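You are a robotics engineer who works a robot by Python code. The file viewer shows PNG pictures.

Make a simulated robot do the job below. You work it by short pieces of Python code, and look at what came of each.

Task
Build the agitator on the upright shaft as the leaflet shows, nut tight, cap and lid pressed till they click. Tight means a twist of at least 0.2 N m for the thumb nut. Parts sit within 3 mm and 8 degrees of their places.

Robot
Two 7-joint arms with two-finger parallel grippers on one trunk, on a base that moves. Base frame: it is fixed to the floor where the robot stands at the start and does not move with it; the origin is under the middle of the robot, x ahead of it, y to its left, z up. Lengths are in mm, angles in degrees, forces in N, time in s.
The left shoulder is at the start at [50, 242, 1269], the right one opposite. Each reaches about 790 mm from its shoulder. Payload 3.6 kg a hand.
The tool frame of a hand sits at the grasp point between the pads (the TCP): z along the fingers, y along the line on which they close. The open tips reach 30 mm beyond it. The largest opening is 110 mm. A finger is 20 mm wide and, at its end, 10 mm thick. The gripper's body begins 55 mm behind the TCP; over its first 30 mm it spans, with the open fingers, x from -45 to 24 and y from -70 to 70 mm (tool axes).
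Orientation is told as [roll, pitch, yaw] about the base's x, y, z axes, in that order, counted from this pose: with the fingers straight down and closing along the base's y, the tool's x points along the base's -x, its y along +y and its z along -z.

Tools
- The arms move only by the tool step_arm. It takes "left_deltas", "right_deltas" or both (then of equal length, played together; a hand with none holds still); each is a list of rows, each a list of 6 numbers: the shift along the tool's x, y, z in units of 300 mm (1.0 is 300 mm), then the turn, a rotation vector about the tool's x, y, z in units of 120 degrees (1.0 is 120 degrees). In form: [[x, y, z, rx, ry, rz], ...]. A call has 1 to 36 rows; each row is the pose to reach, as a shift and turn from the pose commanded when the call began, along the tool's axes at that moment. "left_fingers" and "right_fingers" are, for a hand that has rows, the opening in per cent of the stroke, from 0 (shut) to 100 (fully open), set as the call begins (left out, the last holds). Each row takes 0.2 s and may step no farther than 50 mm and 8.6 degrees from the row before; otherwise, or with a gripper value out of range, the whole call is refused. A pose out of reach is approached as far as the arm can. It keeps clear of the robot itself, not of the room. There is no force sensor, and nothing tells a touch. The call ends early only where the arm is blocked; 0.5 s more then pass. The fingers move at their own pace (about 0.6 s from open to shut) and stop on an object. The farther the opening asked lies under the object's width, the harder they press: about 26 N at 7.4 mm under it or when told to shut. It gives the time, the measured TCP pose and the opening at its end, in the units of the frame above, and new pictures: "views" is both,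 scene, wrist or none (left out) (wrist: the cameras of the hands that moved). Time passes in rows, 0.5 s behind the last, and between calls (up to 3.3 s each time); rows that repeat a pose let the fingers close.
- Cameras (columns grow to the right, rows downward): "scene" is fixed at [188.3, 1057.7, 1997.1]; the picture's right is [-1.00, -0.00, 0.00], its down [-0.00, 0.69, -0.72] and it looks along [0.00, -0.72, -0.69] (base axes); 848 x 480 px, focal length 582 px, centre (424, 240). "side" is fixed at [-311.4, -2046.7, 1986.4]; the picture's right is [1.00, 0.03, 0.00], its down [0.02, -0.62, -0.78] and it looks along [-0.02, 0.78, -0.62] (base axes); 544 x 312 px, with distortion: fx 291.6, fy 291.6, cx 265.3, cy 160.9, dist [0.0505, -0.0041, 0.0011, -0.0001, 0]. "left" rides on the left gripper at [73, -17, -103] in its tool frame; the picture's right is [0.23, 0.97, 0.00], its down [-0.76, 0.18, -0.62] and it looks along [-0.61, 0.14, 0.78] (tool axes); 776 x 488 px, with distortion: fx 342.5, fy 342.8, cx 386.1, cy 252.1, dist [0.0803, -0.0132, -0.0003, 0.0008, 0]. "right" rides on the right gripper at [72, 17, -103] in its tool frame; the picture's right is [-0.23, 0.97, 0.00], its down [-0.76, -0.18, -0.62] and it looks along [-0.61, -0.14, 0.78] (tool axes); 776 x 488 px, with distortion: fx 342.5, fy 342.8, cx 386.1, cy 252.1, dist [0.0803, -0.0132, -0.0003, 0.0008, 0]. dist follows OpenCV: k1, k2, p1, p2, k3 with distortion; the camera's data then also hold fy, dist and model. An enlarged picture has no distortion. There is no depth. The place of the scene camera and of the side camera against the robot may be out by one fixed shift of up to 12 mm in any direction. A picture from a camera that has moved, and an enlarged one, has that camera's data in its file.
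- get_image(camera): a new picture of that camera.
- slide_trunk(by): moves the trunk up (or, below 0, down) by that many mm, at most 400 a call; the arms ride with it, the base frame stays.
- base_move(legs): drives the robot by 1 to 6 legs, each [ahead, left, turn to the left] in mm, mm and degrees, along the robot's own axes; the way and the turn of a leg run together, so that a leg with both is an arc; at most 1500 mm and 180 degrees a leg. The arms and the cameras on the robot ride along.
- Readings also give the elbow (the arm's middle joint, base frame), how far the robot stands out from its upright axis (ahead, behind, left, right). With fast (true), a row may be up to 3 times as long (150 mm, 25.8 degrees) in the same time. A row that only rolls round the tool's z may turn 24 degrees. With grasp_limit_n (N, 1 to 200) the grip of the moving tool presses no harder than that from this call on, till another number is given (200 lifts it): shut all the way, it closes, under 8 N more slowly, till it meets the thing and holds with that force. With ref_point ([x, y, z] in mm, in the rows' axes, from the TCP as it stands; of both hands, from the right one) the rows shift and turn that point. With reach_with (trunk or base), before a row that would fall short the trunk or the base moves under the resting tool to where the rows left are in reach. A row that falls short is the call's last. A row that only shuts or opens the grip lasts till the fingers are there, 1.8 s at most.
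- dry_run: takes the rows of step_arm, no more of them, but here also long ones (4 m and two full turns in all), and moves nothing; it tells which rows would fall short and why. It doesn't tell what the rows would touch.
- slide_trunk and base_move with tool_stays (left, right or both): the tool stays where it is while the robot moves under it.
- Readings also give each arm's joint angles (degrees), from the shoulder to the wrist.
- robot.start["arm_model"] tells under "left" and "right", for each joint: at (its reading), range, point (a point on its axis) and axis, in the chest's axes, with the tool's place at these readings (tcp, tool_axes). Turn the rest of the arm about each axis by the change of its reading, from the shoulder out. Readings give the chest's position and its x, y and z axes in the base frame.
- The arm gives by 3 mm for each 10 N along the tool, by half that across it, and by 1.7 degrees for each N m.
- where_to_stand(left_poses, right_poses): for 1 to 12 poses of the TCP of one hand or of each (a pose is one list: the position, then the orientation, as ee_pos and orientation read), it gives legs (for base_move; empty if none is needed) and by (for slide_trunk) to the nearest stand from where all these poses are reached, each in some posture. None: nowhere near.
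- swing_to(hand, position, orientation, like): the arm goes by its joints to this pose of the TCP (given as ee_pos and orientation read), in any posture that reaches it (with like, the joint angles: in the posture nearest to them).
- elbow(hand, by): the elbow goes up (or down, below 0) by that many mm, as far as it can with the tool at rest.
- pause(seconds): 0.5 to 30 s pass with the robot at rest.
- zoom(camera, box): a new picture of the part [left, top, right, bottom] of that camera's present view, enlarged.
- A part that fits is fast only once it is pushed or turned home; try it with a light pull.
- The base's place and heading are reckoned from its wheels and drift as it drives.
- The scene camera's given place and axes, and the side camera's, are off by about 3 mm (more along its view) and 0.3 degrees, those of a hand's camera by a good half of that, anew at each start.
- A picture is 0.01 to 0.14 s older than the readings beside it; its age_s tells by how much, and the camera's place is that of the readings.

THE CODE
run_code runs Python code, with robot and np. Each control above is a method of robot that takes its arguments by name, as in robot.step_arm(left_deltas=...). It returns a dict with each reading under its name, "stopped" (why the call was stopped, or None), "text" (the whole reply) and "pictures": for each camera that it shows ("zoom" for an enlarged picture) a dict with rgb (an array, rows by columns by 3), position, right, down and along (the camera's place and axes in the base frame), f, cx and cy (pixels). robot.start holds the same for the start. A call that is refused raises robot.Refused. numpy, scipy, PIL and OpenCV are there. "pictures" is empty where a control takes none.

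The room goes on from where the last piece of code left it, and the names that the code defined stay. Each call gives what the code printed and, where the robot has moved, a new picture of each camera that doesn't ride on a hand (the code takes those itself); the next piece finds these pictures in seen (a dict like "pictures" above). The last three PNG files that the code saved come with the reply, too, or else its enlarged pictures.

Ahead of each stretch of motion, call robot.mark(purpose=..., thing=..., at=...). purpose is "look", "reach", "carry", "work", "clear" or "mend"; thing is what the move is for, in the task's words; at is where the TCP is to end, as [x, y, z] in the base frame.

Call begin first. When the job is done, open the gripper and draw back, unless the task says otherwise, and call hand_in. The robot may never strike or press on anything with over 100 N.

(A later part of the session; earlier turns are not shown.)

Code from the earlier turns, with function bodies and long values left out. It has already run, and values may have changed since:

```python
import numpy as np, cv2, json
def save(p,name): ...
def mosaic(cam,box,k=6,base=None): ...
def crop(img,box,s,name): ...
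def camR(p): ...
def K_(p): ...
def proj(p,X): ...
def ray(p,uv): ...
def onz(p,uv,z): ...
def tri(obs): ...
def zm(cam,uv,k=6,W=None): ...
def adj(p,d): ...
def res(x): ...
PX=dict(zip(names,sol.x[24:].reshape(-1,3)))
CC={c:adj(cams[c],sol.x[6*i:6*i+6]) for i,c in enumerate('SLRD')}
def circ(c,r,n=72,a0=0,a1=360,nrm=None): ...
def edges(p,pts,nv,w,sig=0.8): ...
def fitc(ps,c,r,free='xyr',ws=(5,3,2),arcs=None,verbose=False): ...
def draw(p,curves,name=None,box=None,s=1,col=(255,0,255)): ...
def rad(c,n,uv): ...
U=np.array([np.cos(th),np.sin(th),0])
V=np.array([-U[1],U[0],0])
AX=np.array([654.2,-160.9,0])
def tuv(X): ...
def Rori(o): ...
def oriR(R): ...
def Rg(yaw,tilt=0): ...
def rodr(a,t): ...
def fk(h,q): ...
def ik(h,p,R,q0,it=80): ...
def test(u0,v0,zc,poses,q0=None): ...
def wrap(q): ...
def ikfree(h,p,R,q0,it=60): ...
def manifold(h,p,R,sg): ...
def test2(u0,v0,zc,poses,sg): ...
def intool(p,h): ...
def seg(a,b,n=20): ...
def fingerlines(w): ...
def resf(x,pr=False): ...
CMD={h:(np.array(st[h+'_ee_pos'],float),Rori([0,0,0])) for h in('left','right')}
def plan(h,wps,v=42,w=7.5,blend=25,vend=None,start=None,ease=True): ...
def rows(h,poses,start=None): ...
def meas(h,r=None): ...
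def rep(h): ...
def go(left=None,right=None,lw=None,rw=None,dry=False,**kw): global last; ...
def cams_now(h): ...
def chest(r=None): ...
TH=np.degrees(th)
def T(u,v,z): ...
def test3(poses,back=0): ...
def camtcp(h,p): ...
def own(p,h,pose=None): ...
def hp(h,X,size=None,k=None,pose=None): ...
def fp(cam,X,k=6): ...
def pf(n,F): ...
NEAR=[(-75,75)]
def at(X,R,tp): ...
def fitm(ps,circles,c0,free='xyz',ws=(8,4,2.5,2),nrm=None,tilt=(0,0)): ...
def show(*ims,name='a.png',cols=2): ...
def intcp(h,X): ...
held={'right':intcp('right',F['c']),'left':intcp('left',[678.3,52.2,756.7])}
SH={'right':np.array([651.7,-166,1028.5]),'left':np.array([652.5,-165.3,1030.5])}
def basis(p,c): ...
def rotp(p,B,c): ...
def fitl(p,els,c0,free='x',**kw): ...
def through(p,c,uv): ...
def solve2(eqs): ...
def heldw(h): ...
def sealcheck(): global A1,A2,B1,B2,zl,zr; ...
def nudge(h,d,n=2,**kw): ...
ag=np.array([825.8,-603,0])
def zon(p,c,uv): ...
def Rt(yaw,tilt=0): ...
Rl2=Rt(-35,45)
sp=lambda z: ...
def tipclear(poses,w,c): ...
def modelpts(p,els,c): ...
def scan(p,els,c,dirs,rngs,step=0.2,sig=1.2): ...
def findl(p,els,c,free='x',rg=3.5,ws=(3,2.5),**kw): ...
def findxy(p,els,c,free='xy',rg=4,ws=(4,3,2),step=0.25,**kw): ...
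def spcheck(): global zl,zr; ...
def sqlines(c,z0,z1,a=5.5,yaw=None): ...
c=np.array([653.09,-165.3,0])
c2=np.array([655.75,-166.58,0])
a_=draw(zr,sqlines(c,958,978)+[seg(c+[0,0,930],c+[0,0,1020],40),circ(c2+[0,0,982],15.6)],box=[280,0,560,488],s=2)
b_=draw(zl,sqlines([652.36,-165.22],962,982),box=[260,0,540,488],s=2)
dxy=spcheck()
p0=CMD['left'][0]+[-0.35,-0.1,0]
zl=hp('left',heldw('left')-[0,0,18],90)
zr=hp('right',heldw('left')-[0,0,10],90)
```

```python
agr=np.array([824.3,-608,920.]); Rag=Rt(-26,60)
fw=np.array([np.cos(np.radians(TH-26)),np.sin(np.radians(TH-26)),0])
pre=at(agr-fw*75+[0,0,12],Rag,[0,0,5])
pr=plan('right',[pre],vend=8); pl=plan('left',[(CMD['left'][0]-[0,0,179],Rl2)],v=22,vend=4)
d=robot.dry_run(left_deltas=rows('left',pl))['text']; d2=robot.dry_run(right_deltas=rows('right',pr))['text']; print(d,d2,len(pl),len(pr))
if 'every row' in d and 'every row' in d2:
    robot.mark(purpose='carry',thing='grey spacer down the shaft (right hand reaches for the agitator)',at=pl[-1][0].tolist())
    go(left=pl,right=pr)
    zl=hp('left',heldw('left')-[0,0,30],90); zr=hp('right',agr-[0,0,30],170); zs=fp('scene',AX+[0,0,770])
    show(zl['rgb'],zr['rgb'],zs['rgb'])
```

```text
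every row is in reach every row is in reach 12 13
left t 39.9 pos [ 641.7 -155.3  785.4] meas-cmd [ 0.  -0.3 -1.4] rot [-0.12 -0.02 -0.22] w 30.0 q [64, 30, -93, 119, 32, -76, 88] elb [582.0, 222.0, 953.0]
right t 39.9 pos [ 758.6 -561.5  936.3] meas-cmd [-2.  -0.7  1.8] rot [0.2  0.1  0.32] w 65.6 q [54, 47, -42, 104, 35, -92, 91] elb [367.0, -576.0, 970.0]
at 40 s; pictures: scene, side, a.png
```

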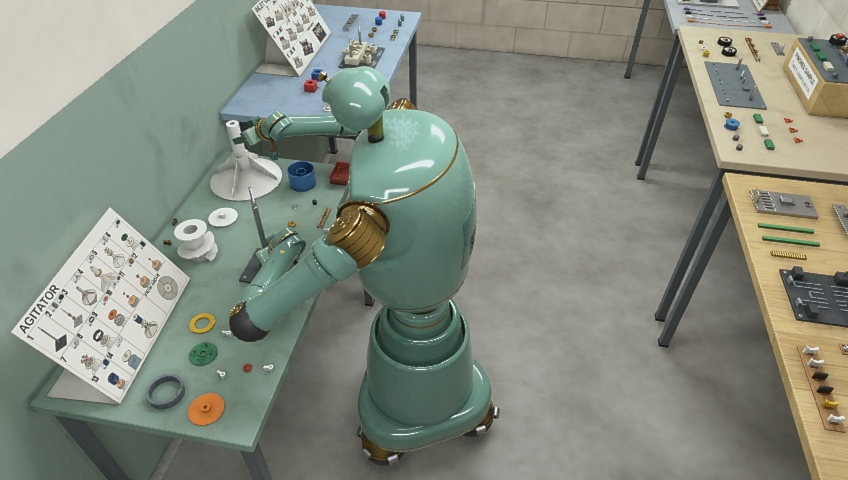

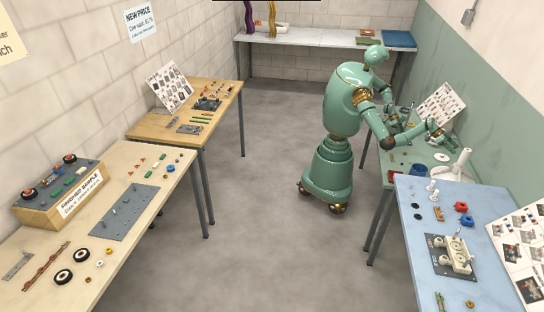

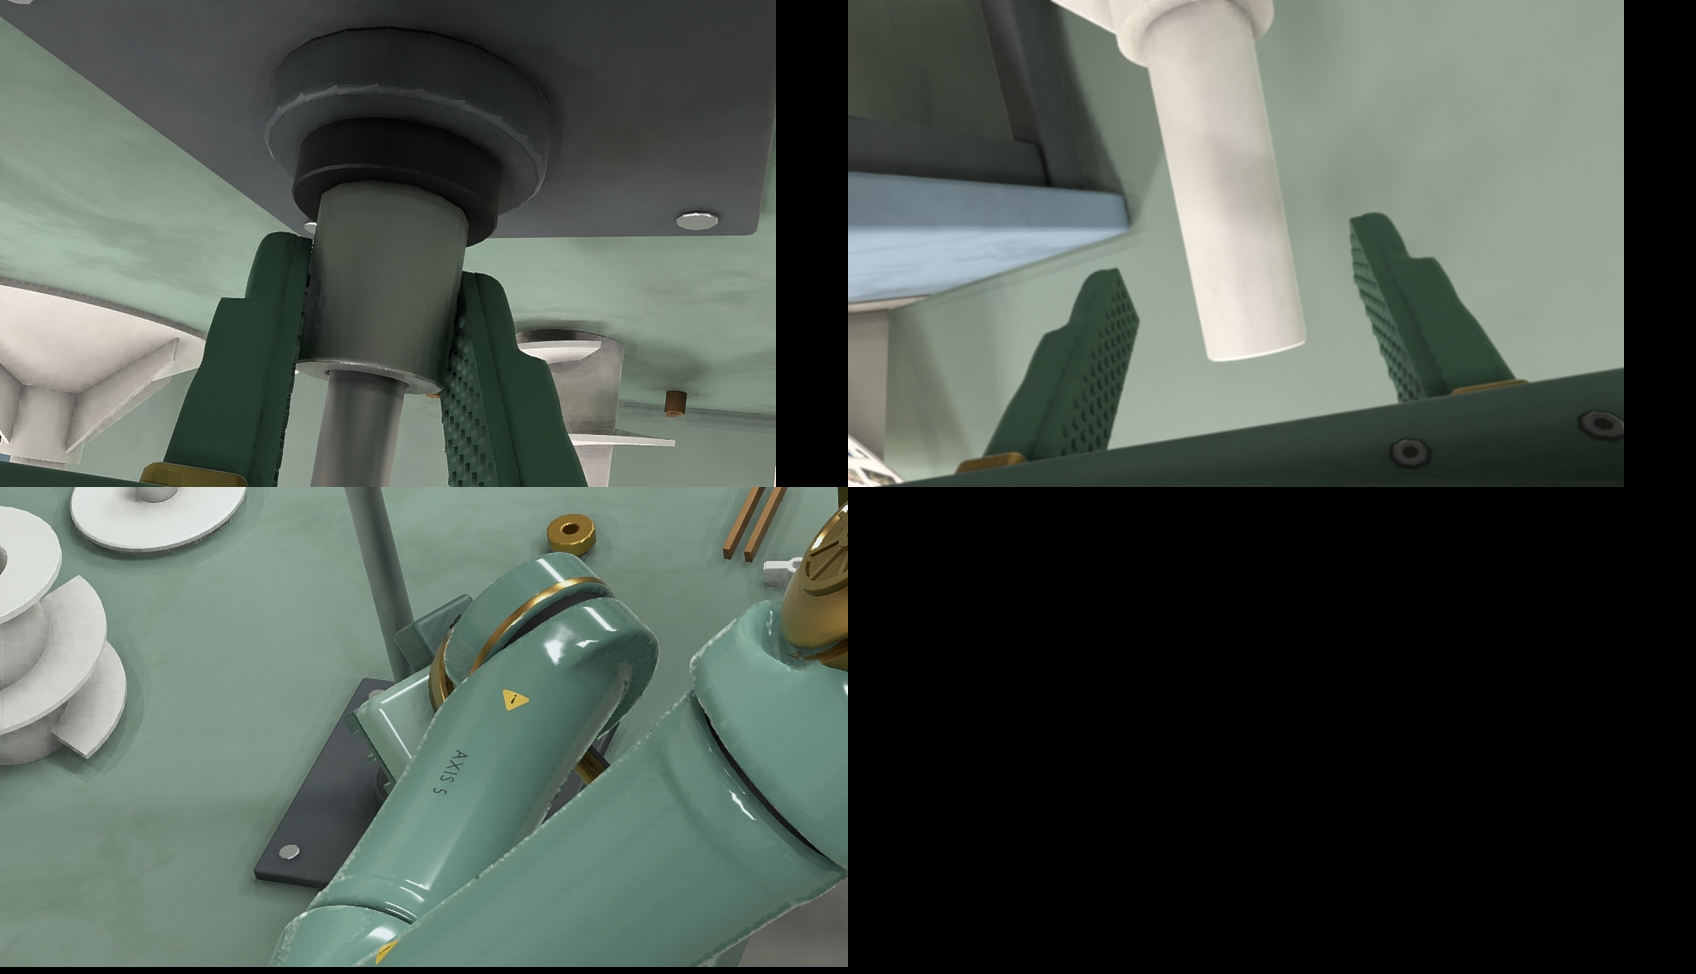

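```python
TUBE=[dict(r=20,side=(-100,-5)),dict(r=20,arcs=[(-60,60)])]
A=findl(zr,TUBE,[*agr[:2],948],'xyz',rg=5,ws=(4,3,2)); pf('tube',A)
agr=A['c']-[0,0,28]
g=at(agr,Rag,[0,0,5]); pr=plan('right',[g],v=22,vend=4)
yel=np.array([798.6,48.5,726.]); Ry=Rt(8,50)
a,Ra=CMD['left']; py=at([*yel[:2],720.5+22],Ry,[10,0,30])
pl=[(a,Ra)]+plan('left',[(a-Ra[:,2]*78,Ra),(py[0]+[-30,-15,35],Ry),py],blend=18,vend=6)
print(tipclear(pl,84,SH['left']))
d=robot.dry_run(left_deltas=rows('left',pl))['text']; d2=robot.dry_run(right_deltas=rows('right',pr))['text']; print(d,d2,len(pl),len(pr))
if 'every row' in d and 'every row' in d2 and abs(A['d'][1])<6:
    robot.mark(purpose='reach',thing='agitator (left hand lets go of the spacer and reaches for the yellow ring)',at=g[0].tolist())
    go(left=pl,right=pr,lw=84)
    zl=hp('left',yel,80); zr=hp('right',agr-[0,0,15],110); zs=fp('scene',AX+[0,0,770])
    YEL=[dict(r=34),dict(r=20.6),dict(r=34,dz=-5.2,arcs=NEAR)]
    F3=findxy(zl,YEL,yel,'xyz'); pf('yellow',F3)
    A=findl(zr,[dict(r=20,side=(-80,-45)),dict(r=20,side=(-15,-3)),dict(r=20,arcs=[(-60,60)])],agr+[0,0,28],'xyz',ws=(4,3,2)); pf('tube',A)
    show(draw(zl,F3['curves']),draw(zr,A['curves']),zs['rgb'])
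```

```text
tube c [ 819.23 -607.89  948.57] tilt [0. 0.] r,dz [[20.0, 0.0], [20.0, 0.0]] med 0.25 inl 140 / 140
[42, 42, 46, 50, 34, 43, 75, 106, 134, 165, 180, 189, 194, 197]
every row is in reach every row is in reach 14 7
left t 43.0 pos [779.3  48.8 771.5] meas-cmd [-2.8 -0.4  2.1] rot [ 0.26  0.09 -0.15] w 84.7 q [59, 48, -83, 111, 26, -82, 113] elb [545.0, 316.0, 975.0]
right t 43.0 pos [ 814.6 -605.9  925.1] meas-cmd [-1.1 -0.6  2. ] rot [0.2  0.1  0.32] w 65.6 q [61, 42, -45, 84, 32, -76, 81] elb [398.0, -566.0, 984.0]
yellow c [800.98  48.66 725.07] tilt [0. 0.] r,dz [[34.0, 0.0], [20.6, 0.0], [34.0, -5.2]] med 0.52 inl 359 / 425
tube c [ 819.91 -608.01  944.83] tilt [0. 0.] r,dz [[20.0, 0.0], [20.0, 0.0], [20.0, 0.0]] med 0.36 inl 153 / 166
at 43 s; pictures: scene, side, a.png
```

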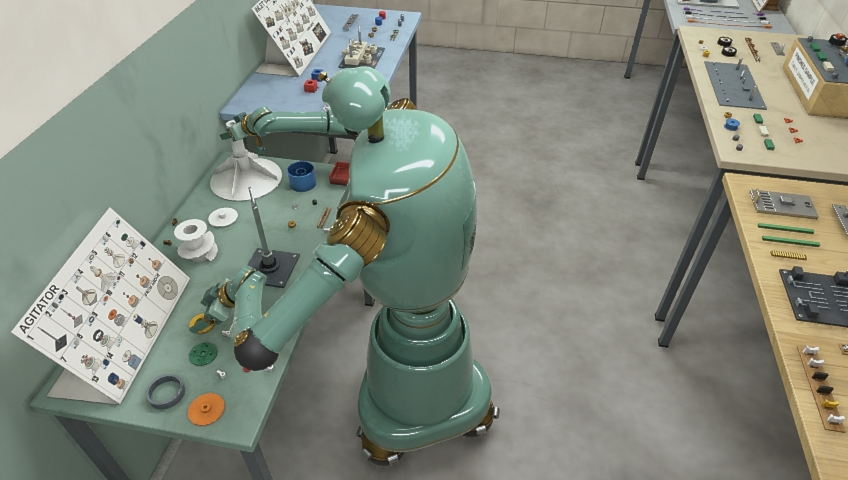

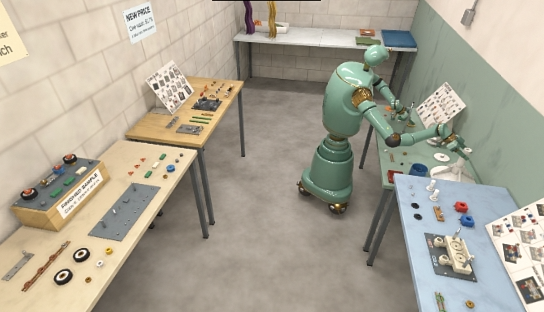

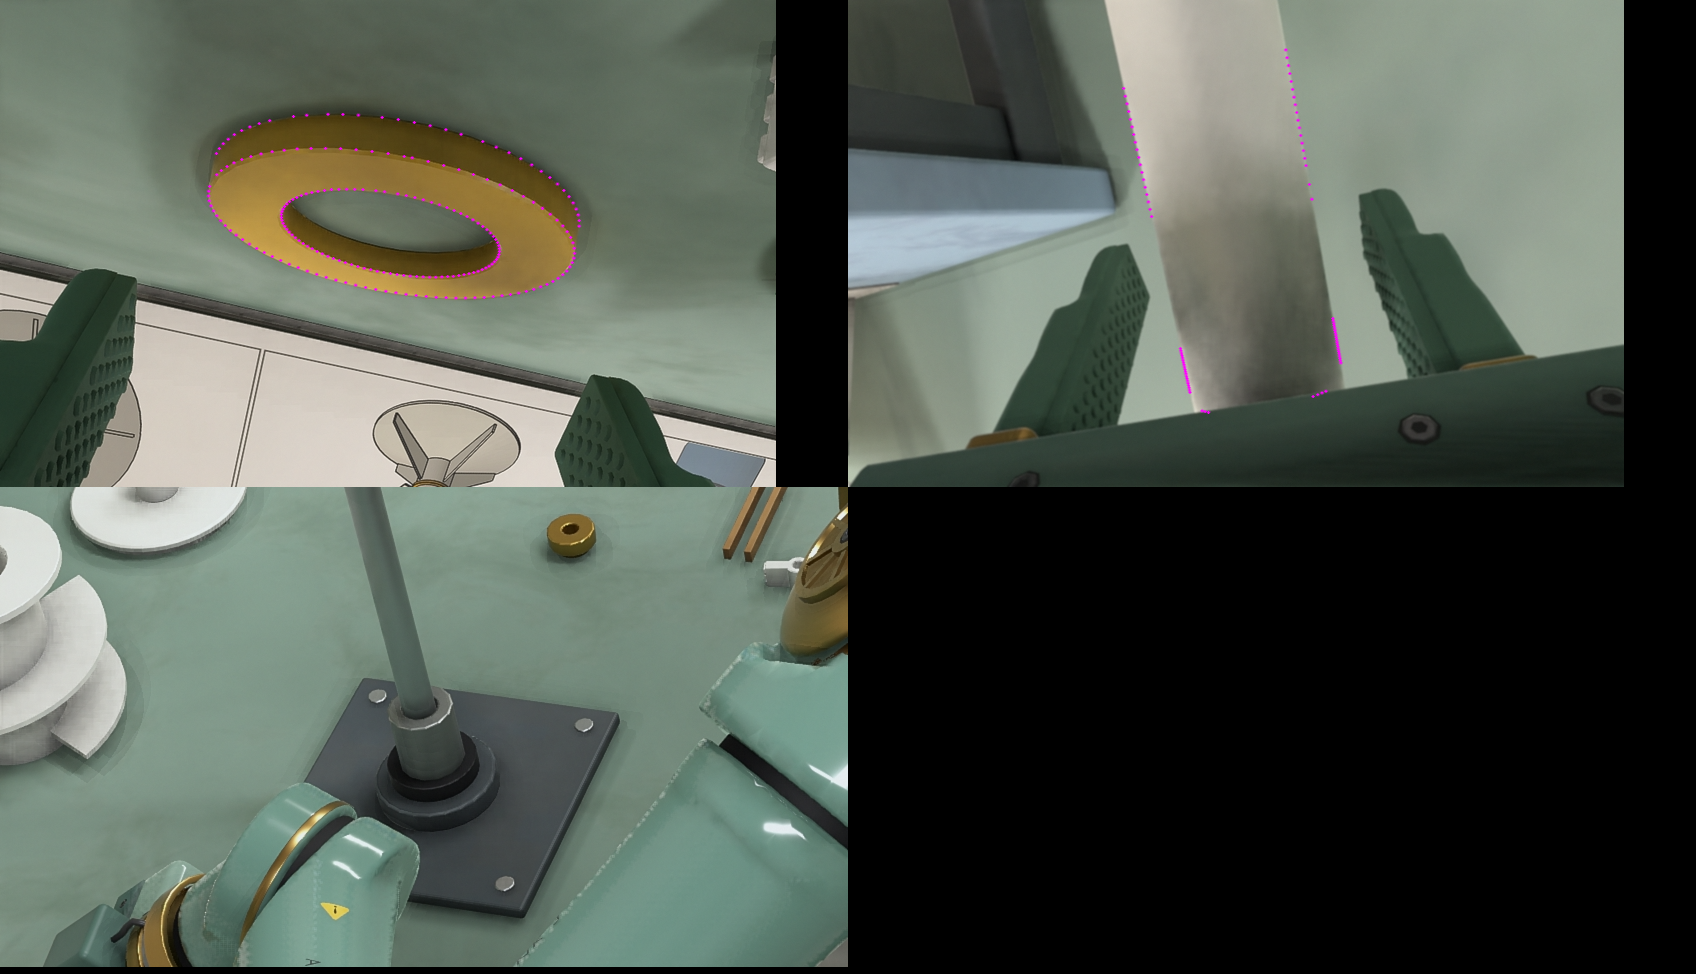

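```python
gy=at([800.7,48.66,719.9+0.1],Ry,[10,0,30])
robot.mark(purpose='reach',thing='yellow ring and agitator',at=gy[0].tolist())
go(left=plan('left',[gy],v=12,vend=2.5))
zl=hp('left',[800.7,48.66,723],75)
YEL2=[dict(r=34,arcs=[(-60,60),(130,230)]),dict(r=20.6),dict(r=34,dz=-5.2,arcs=[(-60,60)])]
F3=fitm(zl,YEL2,F3['c'],ws=(8,5,3,2)); pf('yellow',F3); print('corner',CMD['left'][0]+Ry@[10,0,30])
show(draw(zl,F3['curves']))
```

```text
left t 44.2 pos [781.6  48.6 747. ] meas-cmd [-2.6 -0.8  0.1] rot [ 0.2   0.09 -0.12] w 84.7 q [58, 47, -84, 107, 22, -78, 113] elb [543.0, 312.0, 968.0]
yellow c [799.44  48.42 724.29] tilt [0. 0.] r,dz [[34.0, 0.0], [20.6, 0.0], [34.0, -5.2]] med 0.58 inl 182 / 247
corner [800.7   48.66 720.  ]
at 44 s; pictures: scene, side, a.png
```

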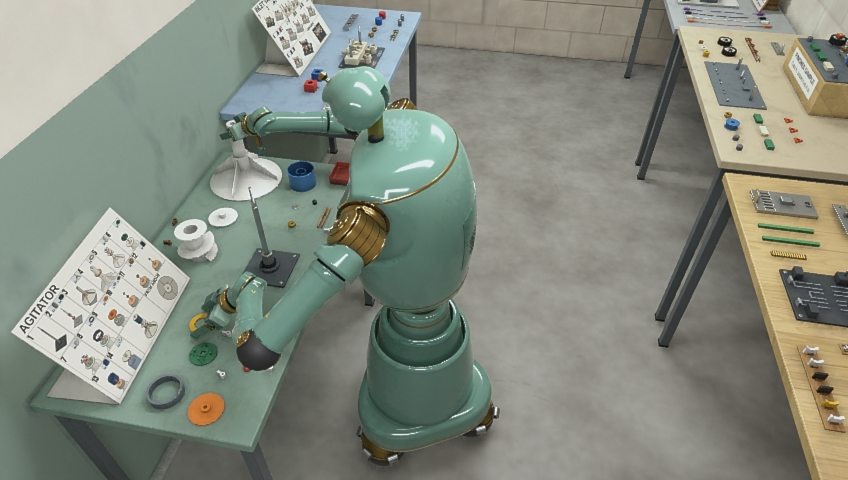

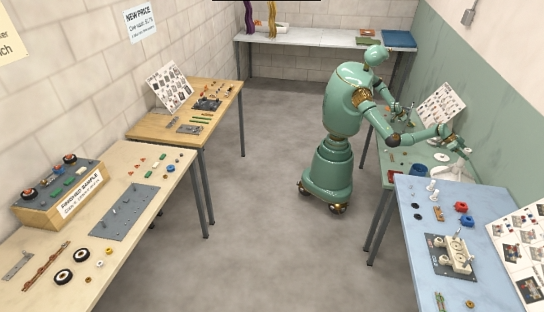

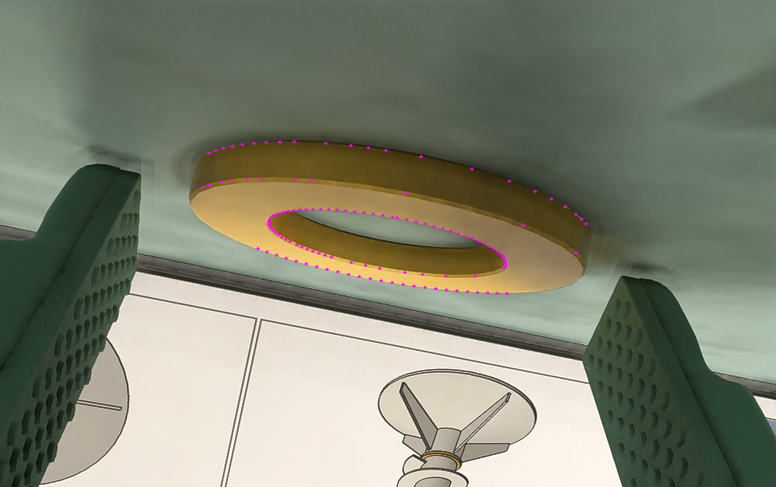

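```python
g2=(CMD['left'][0]+[-0.6,-0.2,-1.1],Ry)
go(left=[g2,g2,g2],right=[CMD['right']]*3,lw=60,rw=0,grasp_limit_n=200) if False else None
go(left=[g2])
go(left=[g2],right=[CMD['right']],lw=0,rw=0)
zl=hp('left',[800,48.5,723],75); zr=hp('right',agr-[0,0,25],110)
F3=fitm(zl,YEL2,F3['c'],ws=(8,5,3,2)); pf('yellow',F3); print('corner',CMD['left'][0]+Ry@[10,0,30])
A=findl(zr,[dict(r=20,side=(-90,-50))],agr+[0,0,28],'xyb',ws=(4,3,2)); pf('tube',A)
zs=fp('scene',ag+[0,0,830],3.5)
show(draw(zl,F3['curves']),draw(zr,A['curves']),zs['rgb'])
```

```text
left t 44.6 pos [782.5  48.6 746.8] meas-cmd [-1.1 -0.6  1. ] rot [ 0.26 -0.01 -0.05] w 84.6 q [57, 47, -84, 107, 22, -78, 113] elb [539.0, 310.0, 964.0]
left t 45.6 pos [780.4  48.4 746.6] meas-cmd [-3.2 -0.8  0.8] rot [ 0.    0.   -0.15] w 63.9 q [57, 47, -84, 107, 22, -78, 113] elb [541.0, 311.0, 966.0]
right t 45.6 pos [ 814.7 -605.5  924.8] meas-cmd [-1.  -0.2  1.7] rot [ 0.2   0.1  -0.08] w 39.6 q [61, 42, -45, 84, 31, -77, 82] elb [400.0, -564.0, 983.0]
yellow c [804.27  49.16 722.39] tilt [0. 0.] r,dz [[34.0, 0.0], [20.6, 0.0], [34.0, -5.2]] med 0.71 inl 50 / 77
corner [800.1   48.46 718.9 ]
tube c [ 819.57 -608.11  948.57] tilt [ 0.   -0.01] r,dz [[20.0, 0.0]] med 0.24 inl 80 / 80
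at 46 s; pictures: scene, side, a.png
```

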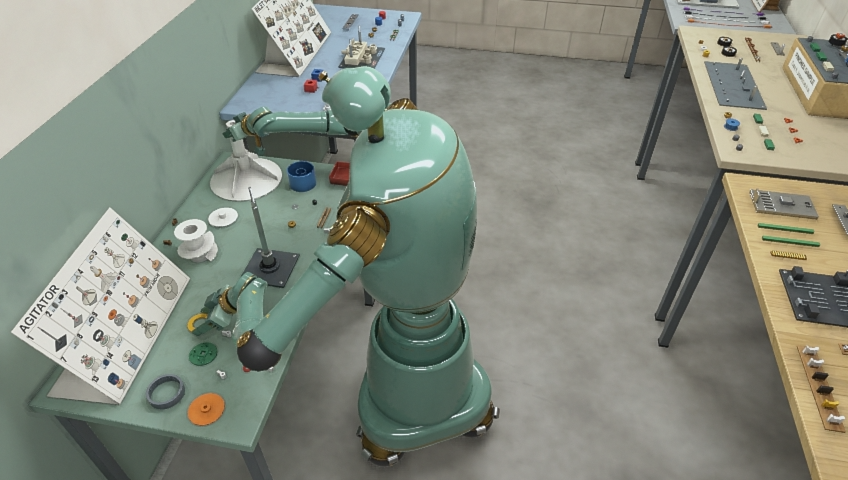

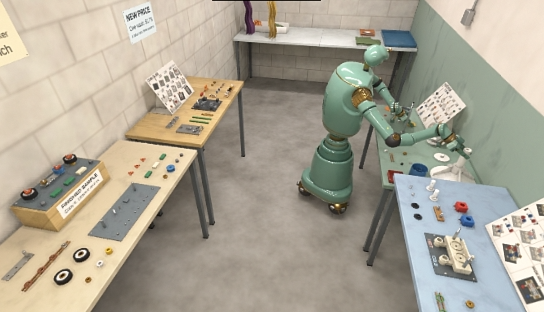

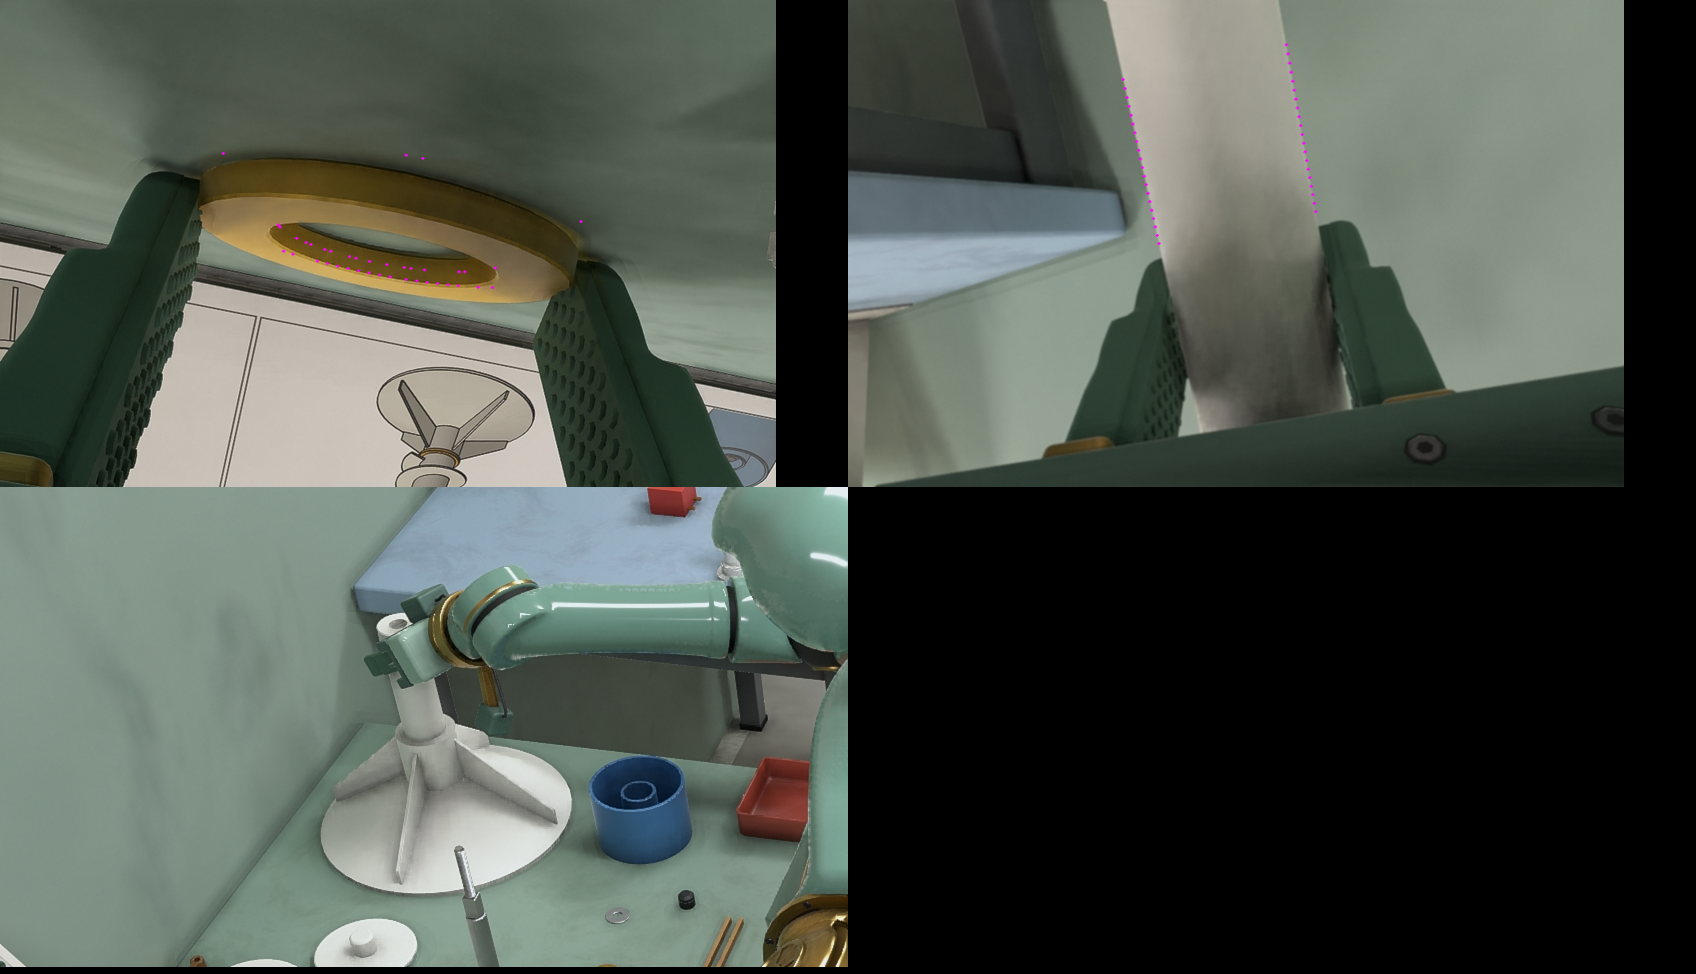

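```python
zl=hp('left',[802,48.5,723],62)
B=basis(zl,[800,48.5,724])
YEL3=[dict(r=34,arcs=[(-70,70),(120,240)]),dict(r=20.6),dict(r=34,dz=-5.2,arcs=[(-70,70)])]
best=None
for dd in(2,5,8,11):
    c=scan(zl,YEL3,np.array([799.5,48.5,724.5])+B[:,1]*dd,[B[:,0],B[:,2]],[1.5,3],0.2)
    F=fitm(zl,YEL3,c,'xyzab',ws=(6,4,3,2)); pf('y',F)
    if best is None or F['inl']>best['inl']: best=F
zs=fp('scene',PX['yellow'])
show(draw(zl,best['curves']),draw(zs,[circ([799.55,53.6,723.7],34),circ([799.55,53.6,723.7],20.6)]))
```

```text
y c [804.1   48.23 725.32] tilt [ 0.83 -0.25] r,dz [[34.0, 0.0], [20.6, 0.0], [34.0, -5.2]] med 0.29 inl 204 / 221
y c [804.12  48.23 725.31] tilt [ 0.82 -0.26] r,dz [[34.0, 0.0], [20.6, 0.0], [34.0, -5.2]] med 0.29 inl 203 / 222
y c [805.    48.22 724.93] tilt [0.72 0.49] r,dz [[34.0, 0.0], [20.6, 0.0], [34.0, -5.2]] med 0.43 inl 215 / 242
y c [804.89  48.21 724.95] tilt [0.75 0.47] r,dz [[34.0, 0.0], [20.6, 0.0], [34.0, -5.2]] med 0.37 inl 213 / 237
at 46 s; pictures: a.png
```

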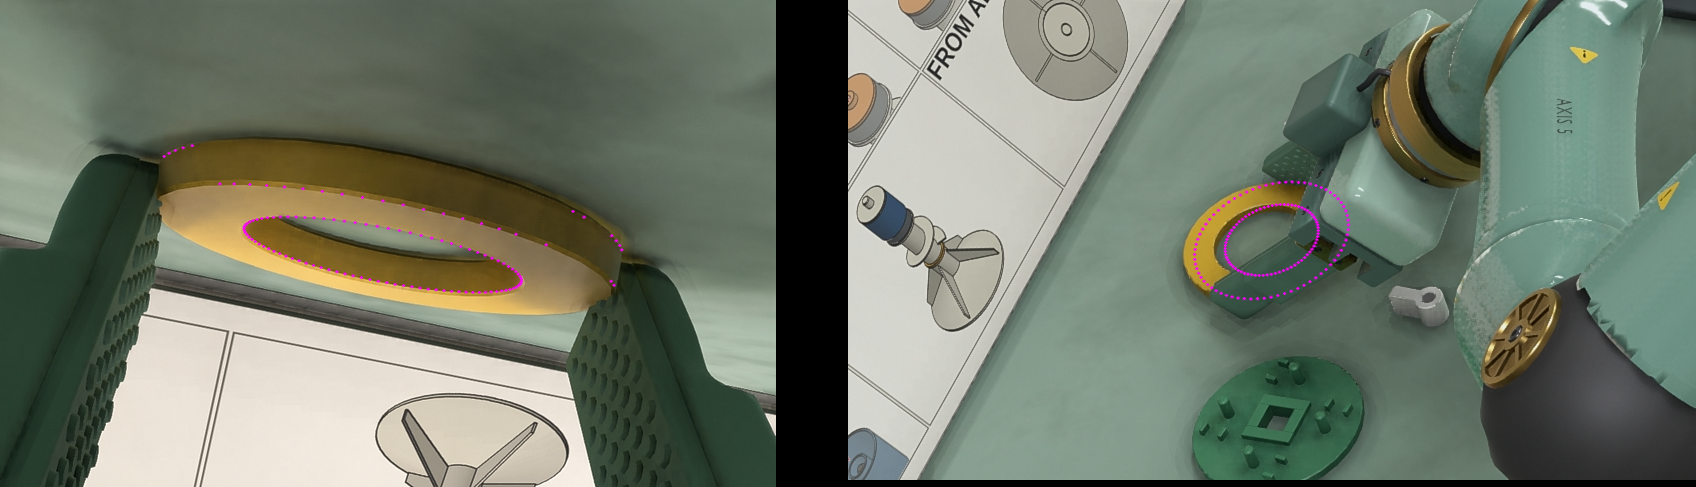

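```python
g3=at([805.2,48.2,718.7],Ry,[10,0,30])
robot.mark(purpose='mend',thing='yellow ring (grip anew at its middle)',at=g3[0].tolist())
go(left=[CMD['left'],(CMD['left'][0]*0.5+g3[0]*0.5,Ry),g3],lw=76)
zl=hp('left',[804,48.3,723],62)
F=findl(zl,YEL3,[804.5,48.2,724.5],'xyz',rg=2,ws=(6,4,3,2)); pf('y',F); im1=draw(zl,F['curves'])
if abs(F['c'][0]-805)<2.5:
    go(left=[g3],lw=0,grasp_limit_n=10)
    zl=hp('left',[804,48.3,723],62)
    F=findl(zl,YEL3,F['c'],'xyz',rg=2,ws=(6,4,3,2)); pf('y',F)
show(im1,draw(zl,F['curves']))
```

```text
left t 47.5 pos [786.3  47.1 747.4] meas-cmd [-2.4 -1.8  1.8] rot [ 0.    0.   -0.15] w 75.6 q [59, 47, -85, 106, 22, -77, 113] elb [546.0, 310.0, 970.0]
y c [805.41  48.9  723.98] tilt [0. 0.] r,dz [[34.0, 0.0], [20.6, 0.0], [34.0, -5.2]] med 0.3 inl 216 / 241
left t 48.8 pos [789.1  49.7 747.4] meas-cmd [0.4 0.8 1.8] rot [ 0.    0.   -0.15] w 64.3 q [59, 47, -85, 105, 22, -77, 113] elb [546.0, 310.0, 970.0]
y c [804.99  48.28 723.99] tilt [0. 0.] r,dz [[34.0, 0.0], [20.6, 0.0], [34.0, -5.2]] med 0.42 inl 215 / 266
at 49 s; pictures: scene, side, a.png
```

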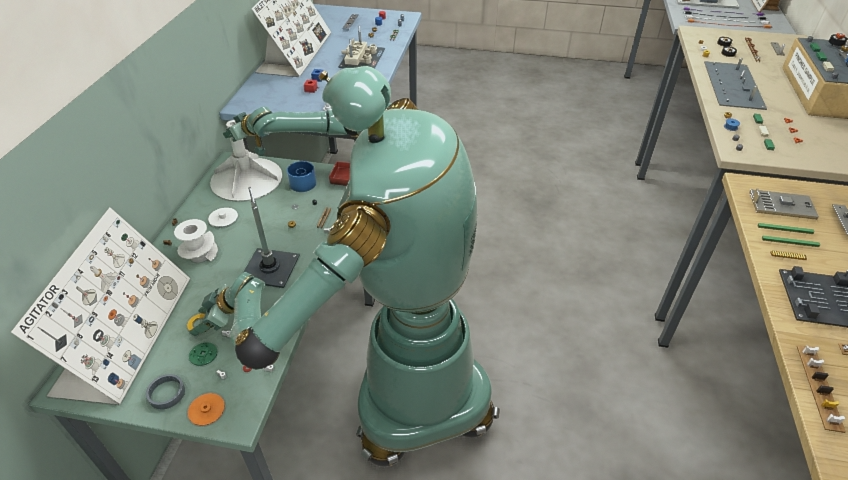

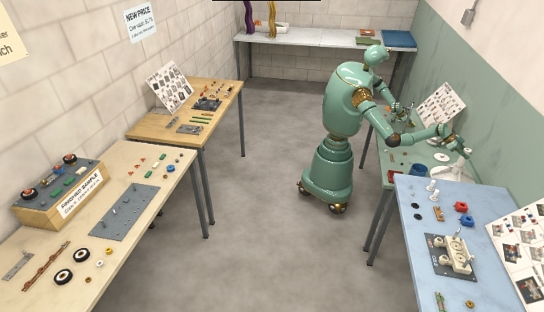

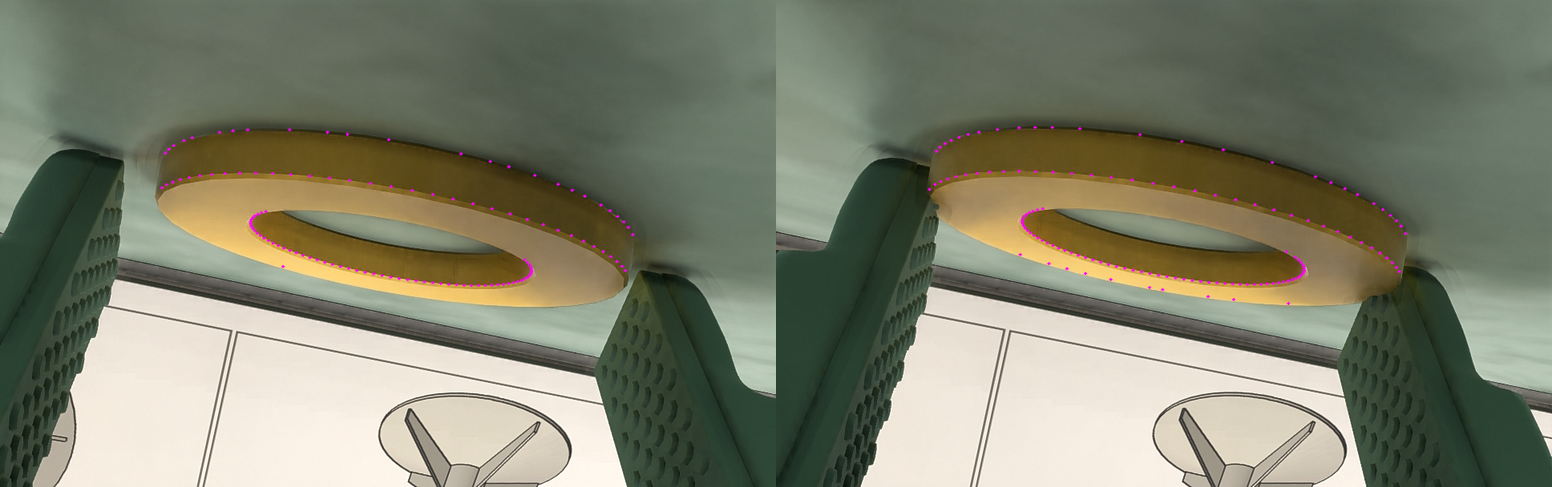

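```python
held['left']=intcp('left',F['c']); print(held['left'])
held['right']=intcp('right',[819.8,-608.1,948.3]); print(held['right'])
zs=fp('scene',AX+[0,0,960]); zd=fp('side',AX+[0,0,900])
ims=[]
for z in(zs,zd):
    A=findl(z,[dict(r=7.95,side=(-70,0))],AX+[0,0,955],rg=2,ws=(2.5,2)); pf('round',A); print(A['d'])
    A2=findl(z,[dict(r=3.85,side=(-35,0))],AX+[0,0,1022],rg=2,ws=(2.5,2)); pf('thread',A2); print(A2['d'])
    uv=proj(z,AX+[0,0,970])[0]; w=60 if z is zd else 170
    ims.append(draw(z,A['curves']+A2['curves']+[circ(AX+[0,0,1028.5],3,16)],box=[uv[0]-w,uv[1]-w*1.3,uv[0]+w,uv[1]+w*1.3],s=380/w))
show(*ims)
```

```text
[ 6.08  0.07 26.44]
[-24.31   0.17  -8.36]
round c [ 654.6  -160.75  955.  ] tilt [0. 0.] r,dz [[7.95, 0.0]] med 0.28 inl 78 / 79
[-0.18  0.    0.  ]
thread c [ 654.62 -160.74 1022.  ] tilt [0. 0.] r,dz [[3.85, 0.0]] med 0.26 inl 80 / 80
[0.05 0.   0.  ]
round c [ 654.49 -161.05  955.  ] tilt [0. 0.] r,dz [[7.95, 0.0]] med 0.25 inl 69 / 70
[0.07 0.   0.  ]
thread c [ 655.04 -161.33 1022.  ] tilt [0. 0.] r,dz [[3.85, 0.0]] med 0.15 inl 80 / 80
[0.26 0.   0.  ]
at 49 s; pictures: a.png
```

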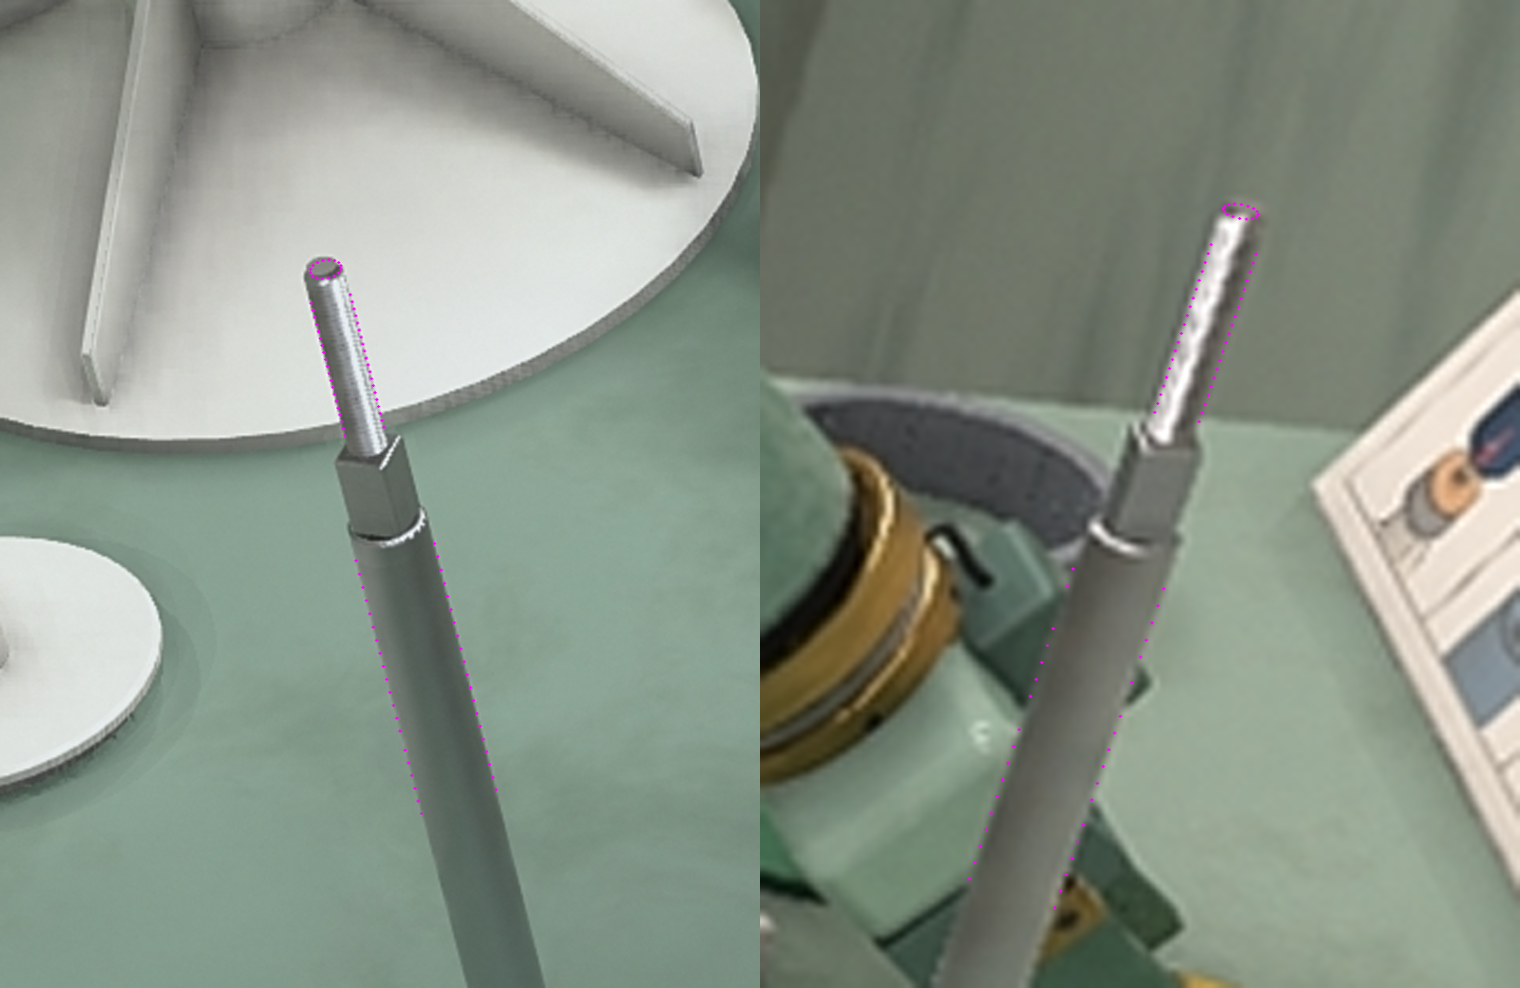

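```python
AXF=np.array([654.6,-160.9,0])
AGM=[dict(r=125,dz=3,arcs=[(95,130),(230,265)],fz=1,fr=1),dict(r=125,dz=0,arcs=[(-80,80)],pics=[0],fr=1),dict(r=125,dz=3,arcs=[(-80,80)],pics=[0],fz=1),dict(r=20,dz=229.5,arcs=[(90,270)],fz=1),dict(r=20,side=(125,220),fr=1)]
F=fitm([CC['S'],CC['D']],AGM,[825.8,-603,718.5],'xy',ws=(5,3,2)); pf('agit',F)
show(draw(CC['S'],F['cur'][0],box=[450,100,930,630],s=1.5),draw(CC['D'],F['cur'][1],box=[390,330,690,580],s=3))
Rag2=Rt(63,60)
def agp(u,v,rim,R): 
    X=SH['right']*[1,1,0]+U*u+V*v+[0,0,rim+229.5]; return at(X,R,held['right'])
a,Ra=CMD['right']
pr=plan('right',[(a+[0,0,90],Ra),agp(170,-290,960,Rt(5,60)),agp(75,-130,1055,Rt(42,60)),agp(0,0,1055,Rag2),agp(0,0,992,Rag2)],v=34,w=6,blend=28,vend=6)
for p,R in pr: print(tuv(p+R@held['right']-[0,0,229.5]).round(0),end=' ')
wl=at(T(40,265,1000),Rt(-65,50),held['left']); a,Ra=CMD['left']
pl=plan('left',[(a+[0,0,50],Ra),wl],v=25,w=6,vend=6)
print(robot.dry_run(left_deltas=rows('left',pl))['text'],len(pl),len(pr))
print(robot.dry_run(right_deltas=rows('right',pr+plan('right',[agp(0,0,731,Rag2)],start=pr[-1])))['text'])
```

```text
agit c [ 825.43 -602.27  718.5 ] tilt [0. 0.] r,dz [[124.37, 3.89], [121.2, 0.0], [125.0, 3.35], [20.0, 229.26], [20.1, 0.0]] med 0.25 inl 497 / 508
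[ 245. -409.  732.] [ 245. -409.  759.] [ 244. -409.  793.] [ 237. -398.  823.] [ 225. -379.  849.] [ 213. -360.  874.] [ 201. -341.  899.] [ 188. -322.  924.] [ 176. -303.  949.] [ 161. -279.  969.] [ 146. -254.  984.] [ 131. -228.  999.] [ 116. -202. 1015.] [ 101. -177. 1030.] [  85. -151. 1045.] [  69. -123. 1054.] [  52.  -94. 1055.] [  35.  -64. 1055.] [  18.  -35. 1055.] [   2.   -8. 1046.] [   0.   -5. 1023.] [   0.   -5. 1007.] [  0.  -5. 998.] [  0.  -5. 992.] every row is in reach 17 24
every row is in reach
at 49 s; pictures: scene, side, a.png
```

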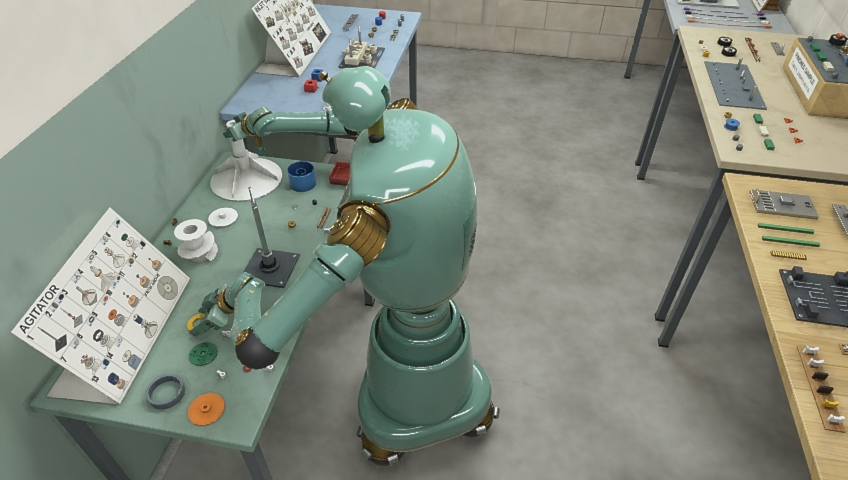

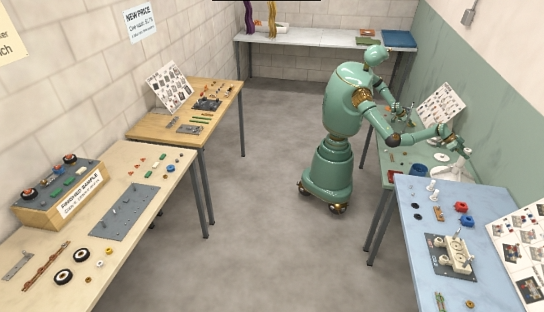

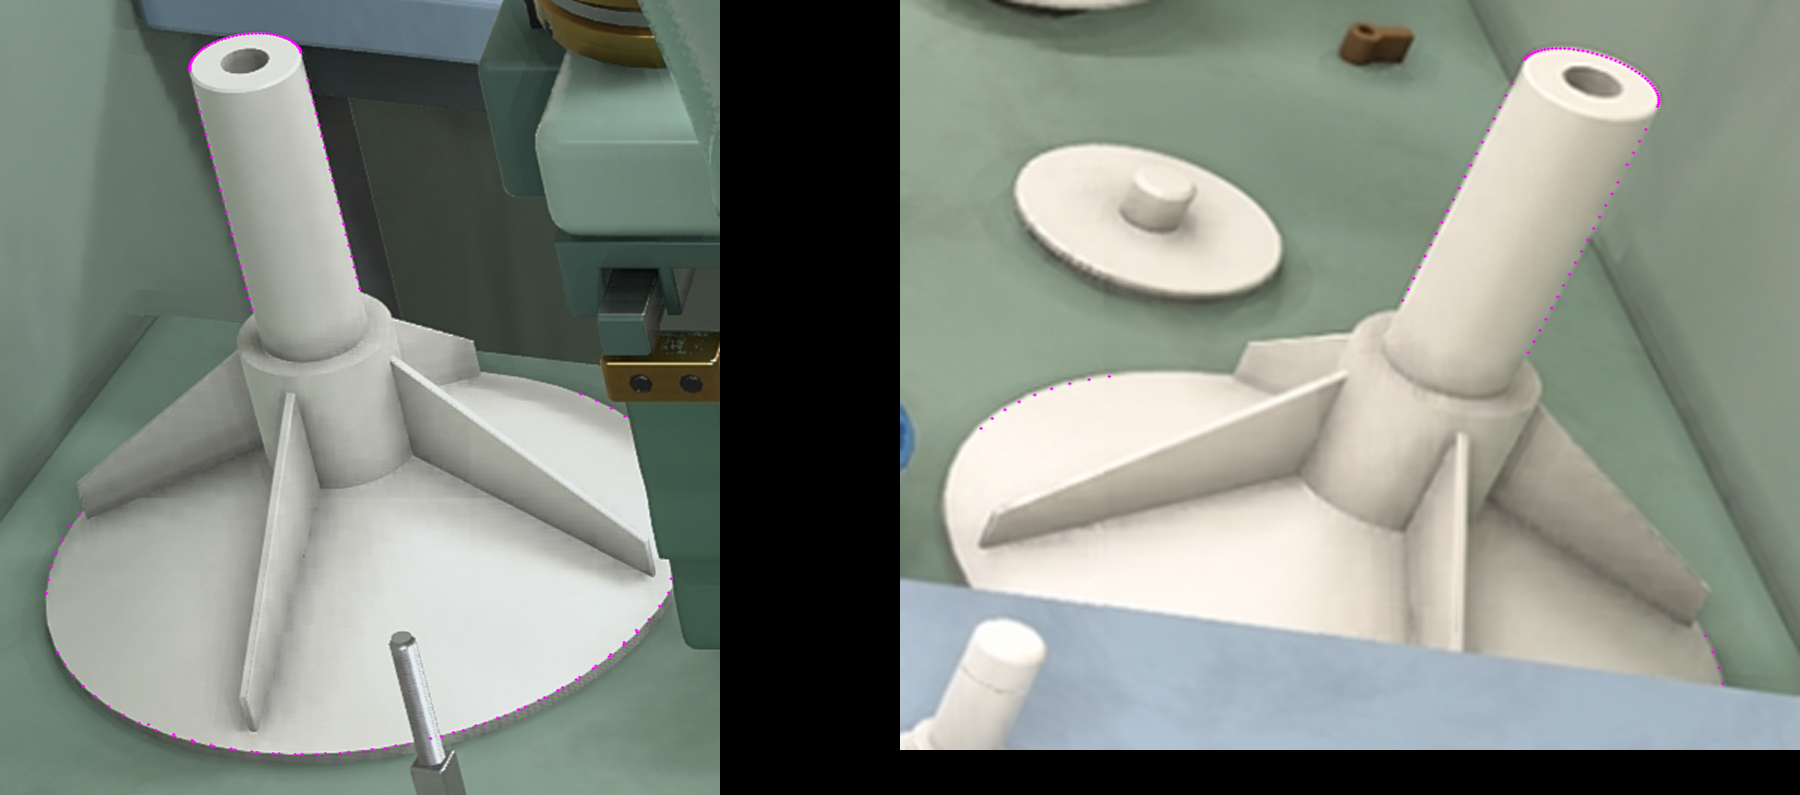

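```python
robot.mark(purpose='carry',thing='agitator to the shaft (yellow ring lifted to wait)',at=pr[-1][0].tolist())
go(left=[(CMD['left'][0]+[0,0,z],Ry) for z in(3,9,17,24)],right=[(CMD['right'][0]+[0,0,z],Rag) for z in(4,14,28,40)])
zl=hp('left',heldw('left'),62)
F=findl(zl,YEL3,heldw('left'),'xyzab',rg=2,ws=(6,4,3,2)); pf('y',F); print(F['d'])
AGM=[dict(r=124.8,dz=3.5,arcs=[(-125,125)]),dict(r=20.1,side=(115,175))]
zs=fp('scene',ag+[0,0,860],4); zd=fp('side',ag+[0,0,860],5)
F2=fitm([zs,zd],AGM,[825.4,-602.3,757],'xyzab',ws=(8,5,3,2)); pf('agit',F2)
show(draw(zl,F['curves']),draw(zs,F2['cur'][0]),draw(zd,F2['cur'][1],s=1.5))
```

```text
left t 50.7 pos [786.5  48.5 768.7] meas-cmd [-2.2 -0.4 -0.9] rot [ 0.06 -0.   -0.08] w 64.3 q [59, 48, -83, 109, 26, -80, 112] elb [545.0, 314.0, 976.0]
right t 50.7 pos [ 813.6 -607.   963.2] meas-cmd [-2.1 -1.7  0.1] rot [ 0.32  0.26 -0.08] w 39.5 q [64, 42, -42, 86, 36, -82, 80] elb [407.0, -568.0, 994.0]
y c [804.29  48.18 748.26] tilt [-0.6  -0.06] r,dz [[34.0, 0.0], [20.6, 0.0], [34.0, -5.2]] med 0.43 inl 217 / 232
[-0.25 -0.71  0.06]
agit c [ 825.43 -602.89  758.72] tilt [0.18 0.09] r,dz [[124.8, 3.5], [20.1, 0.0]] med 0.25 inl 330 / 339
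at 51 s; pictures: scene, side, a.png
```

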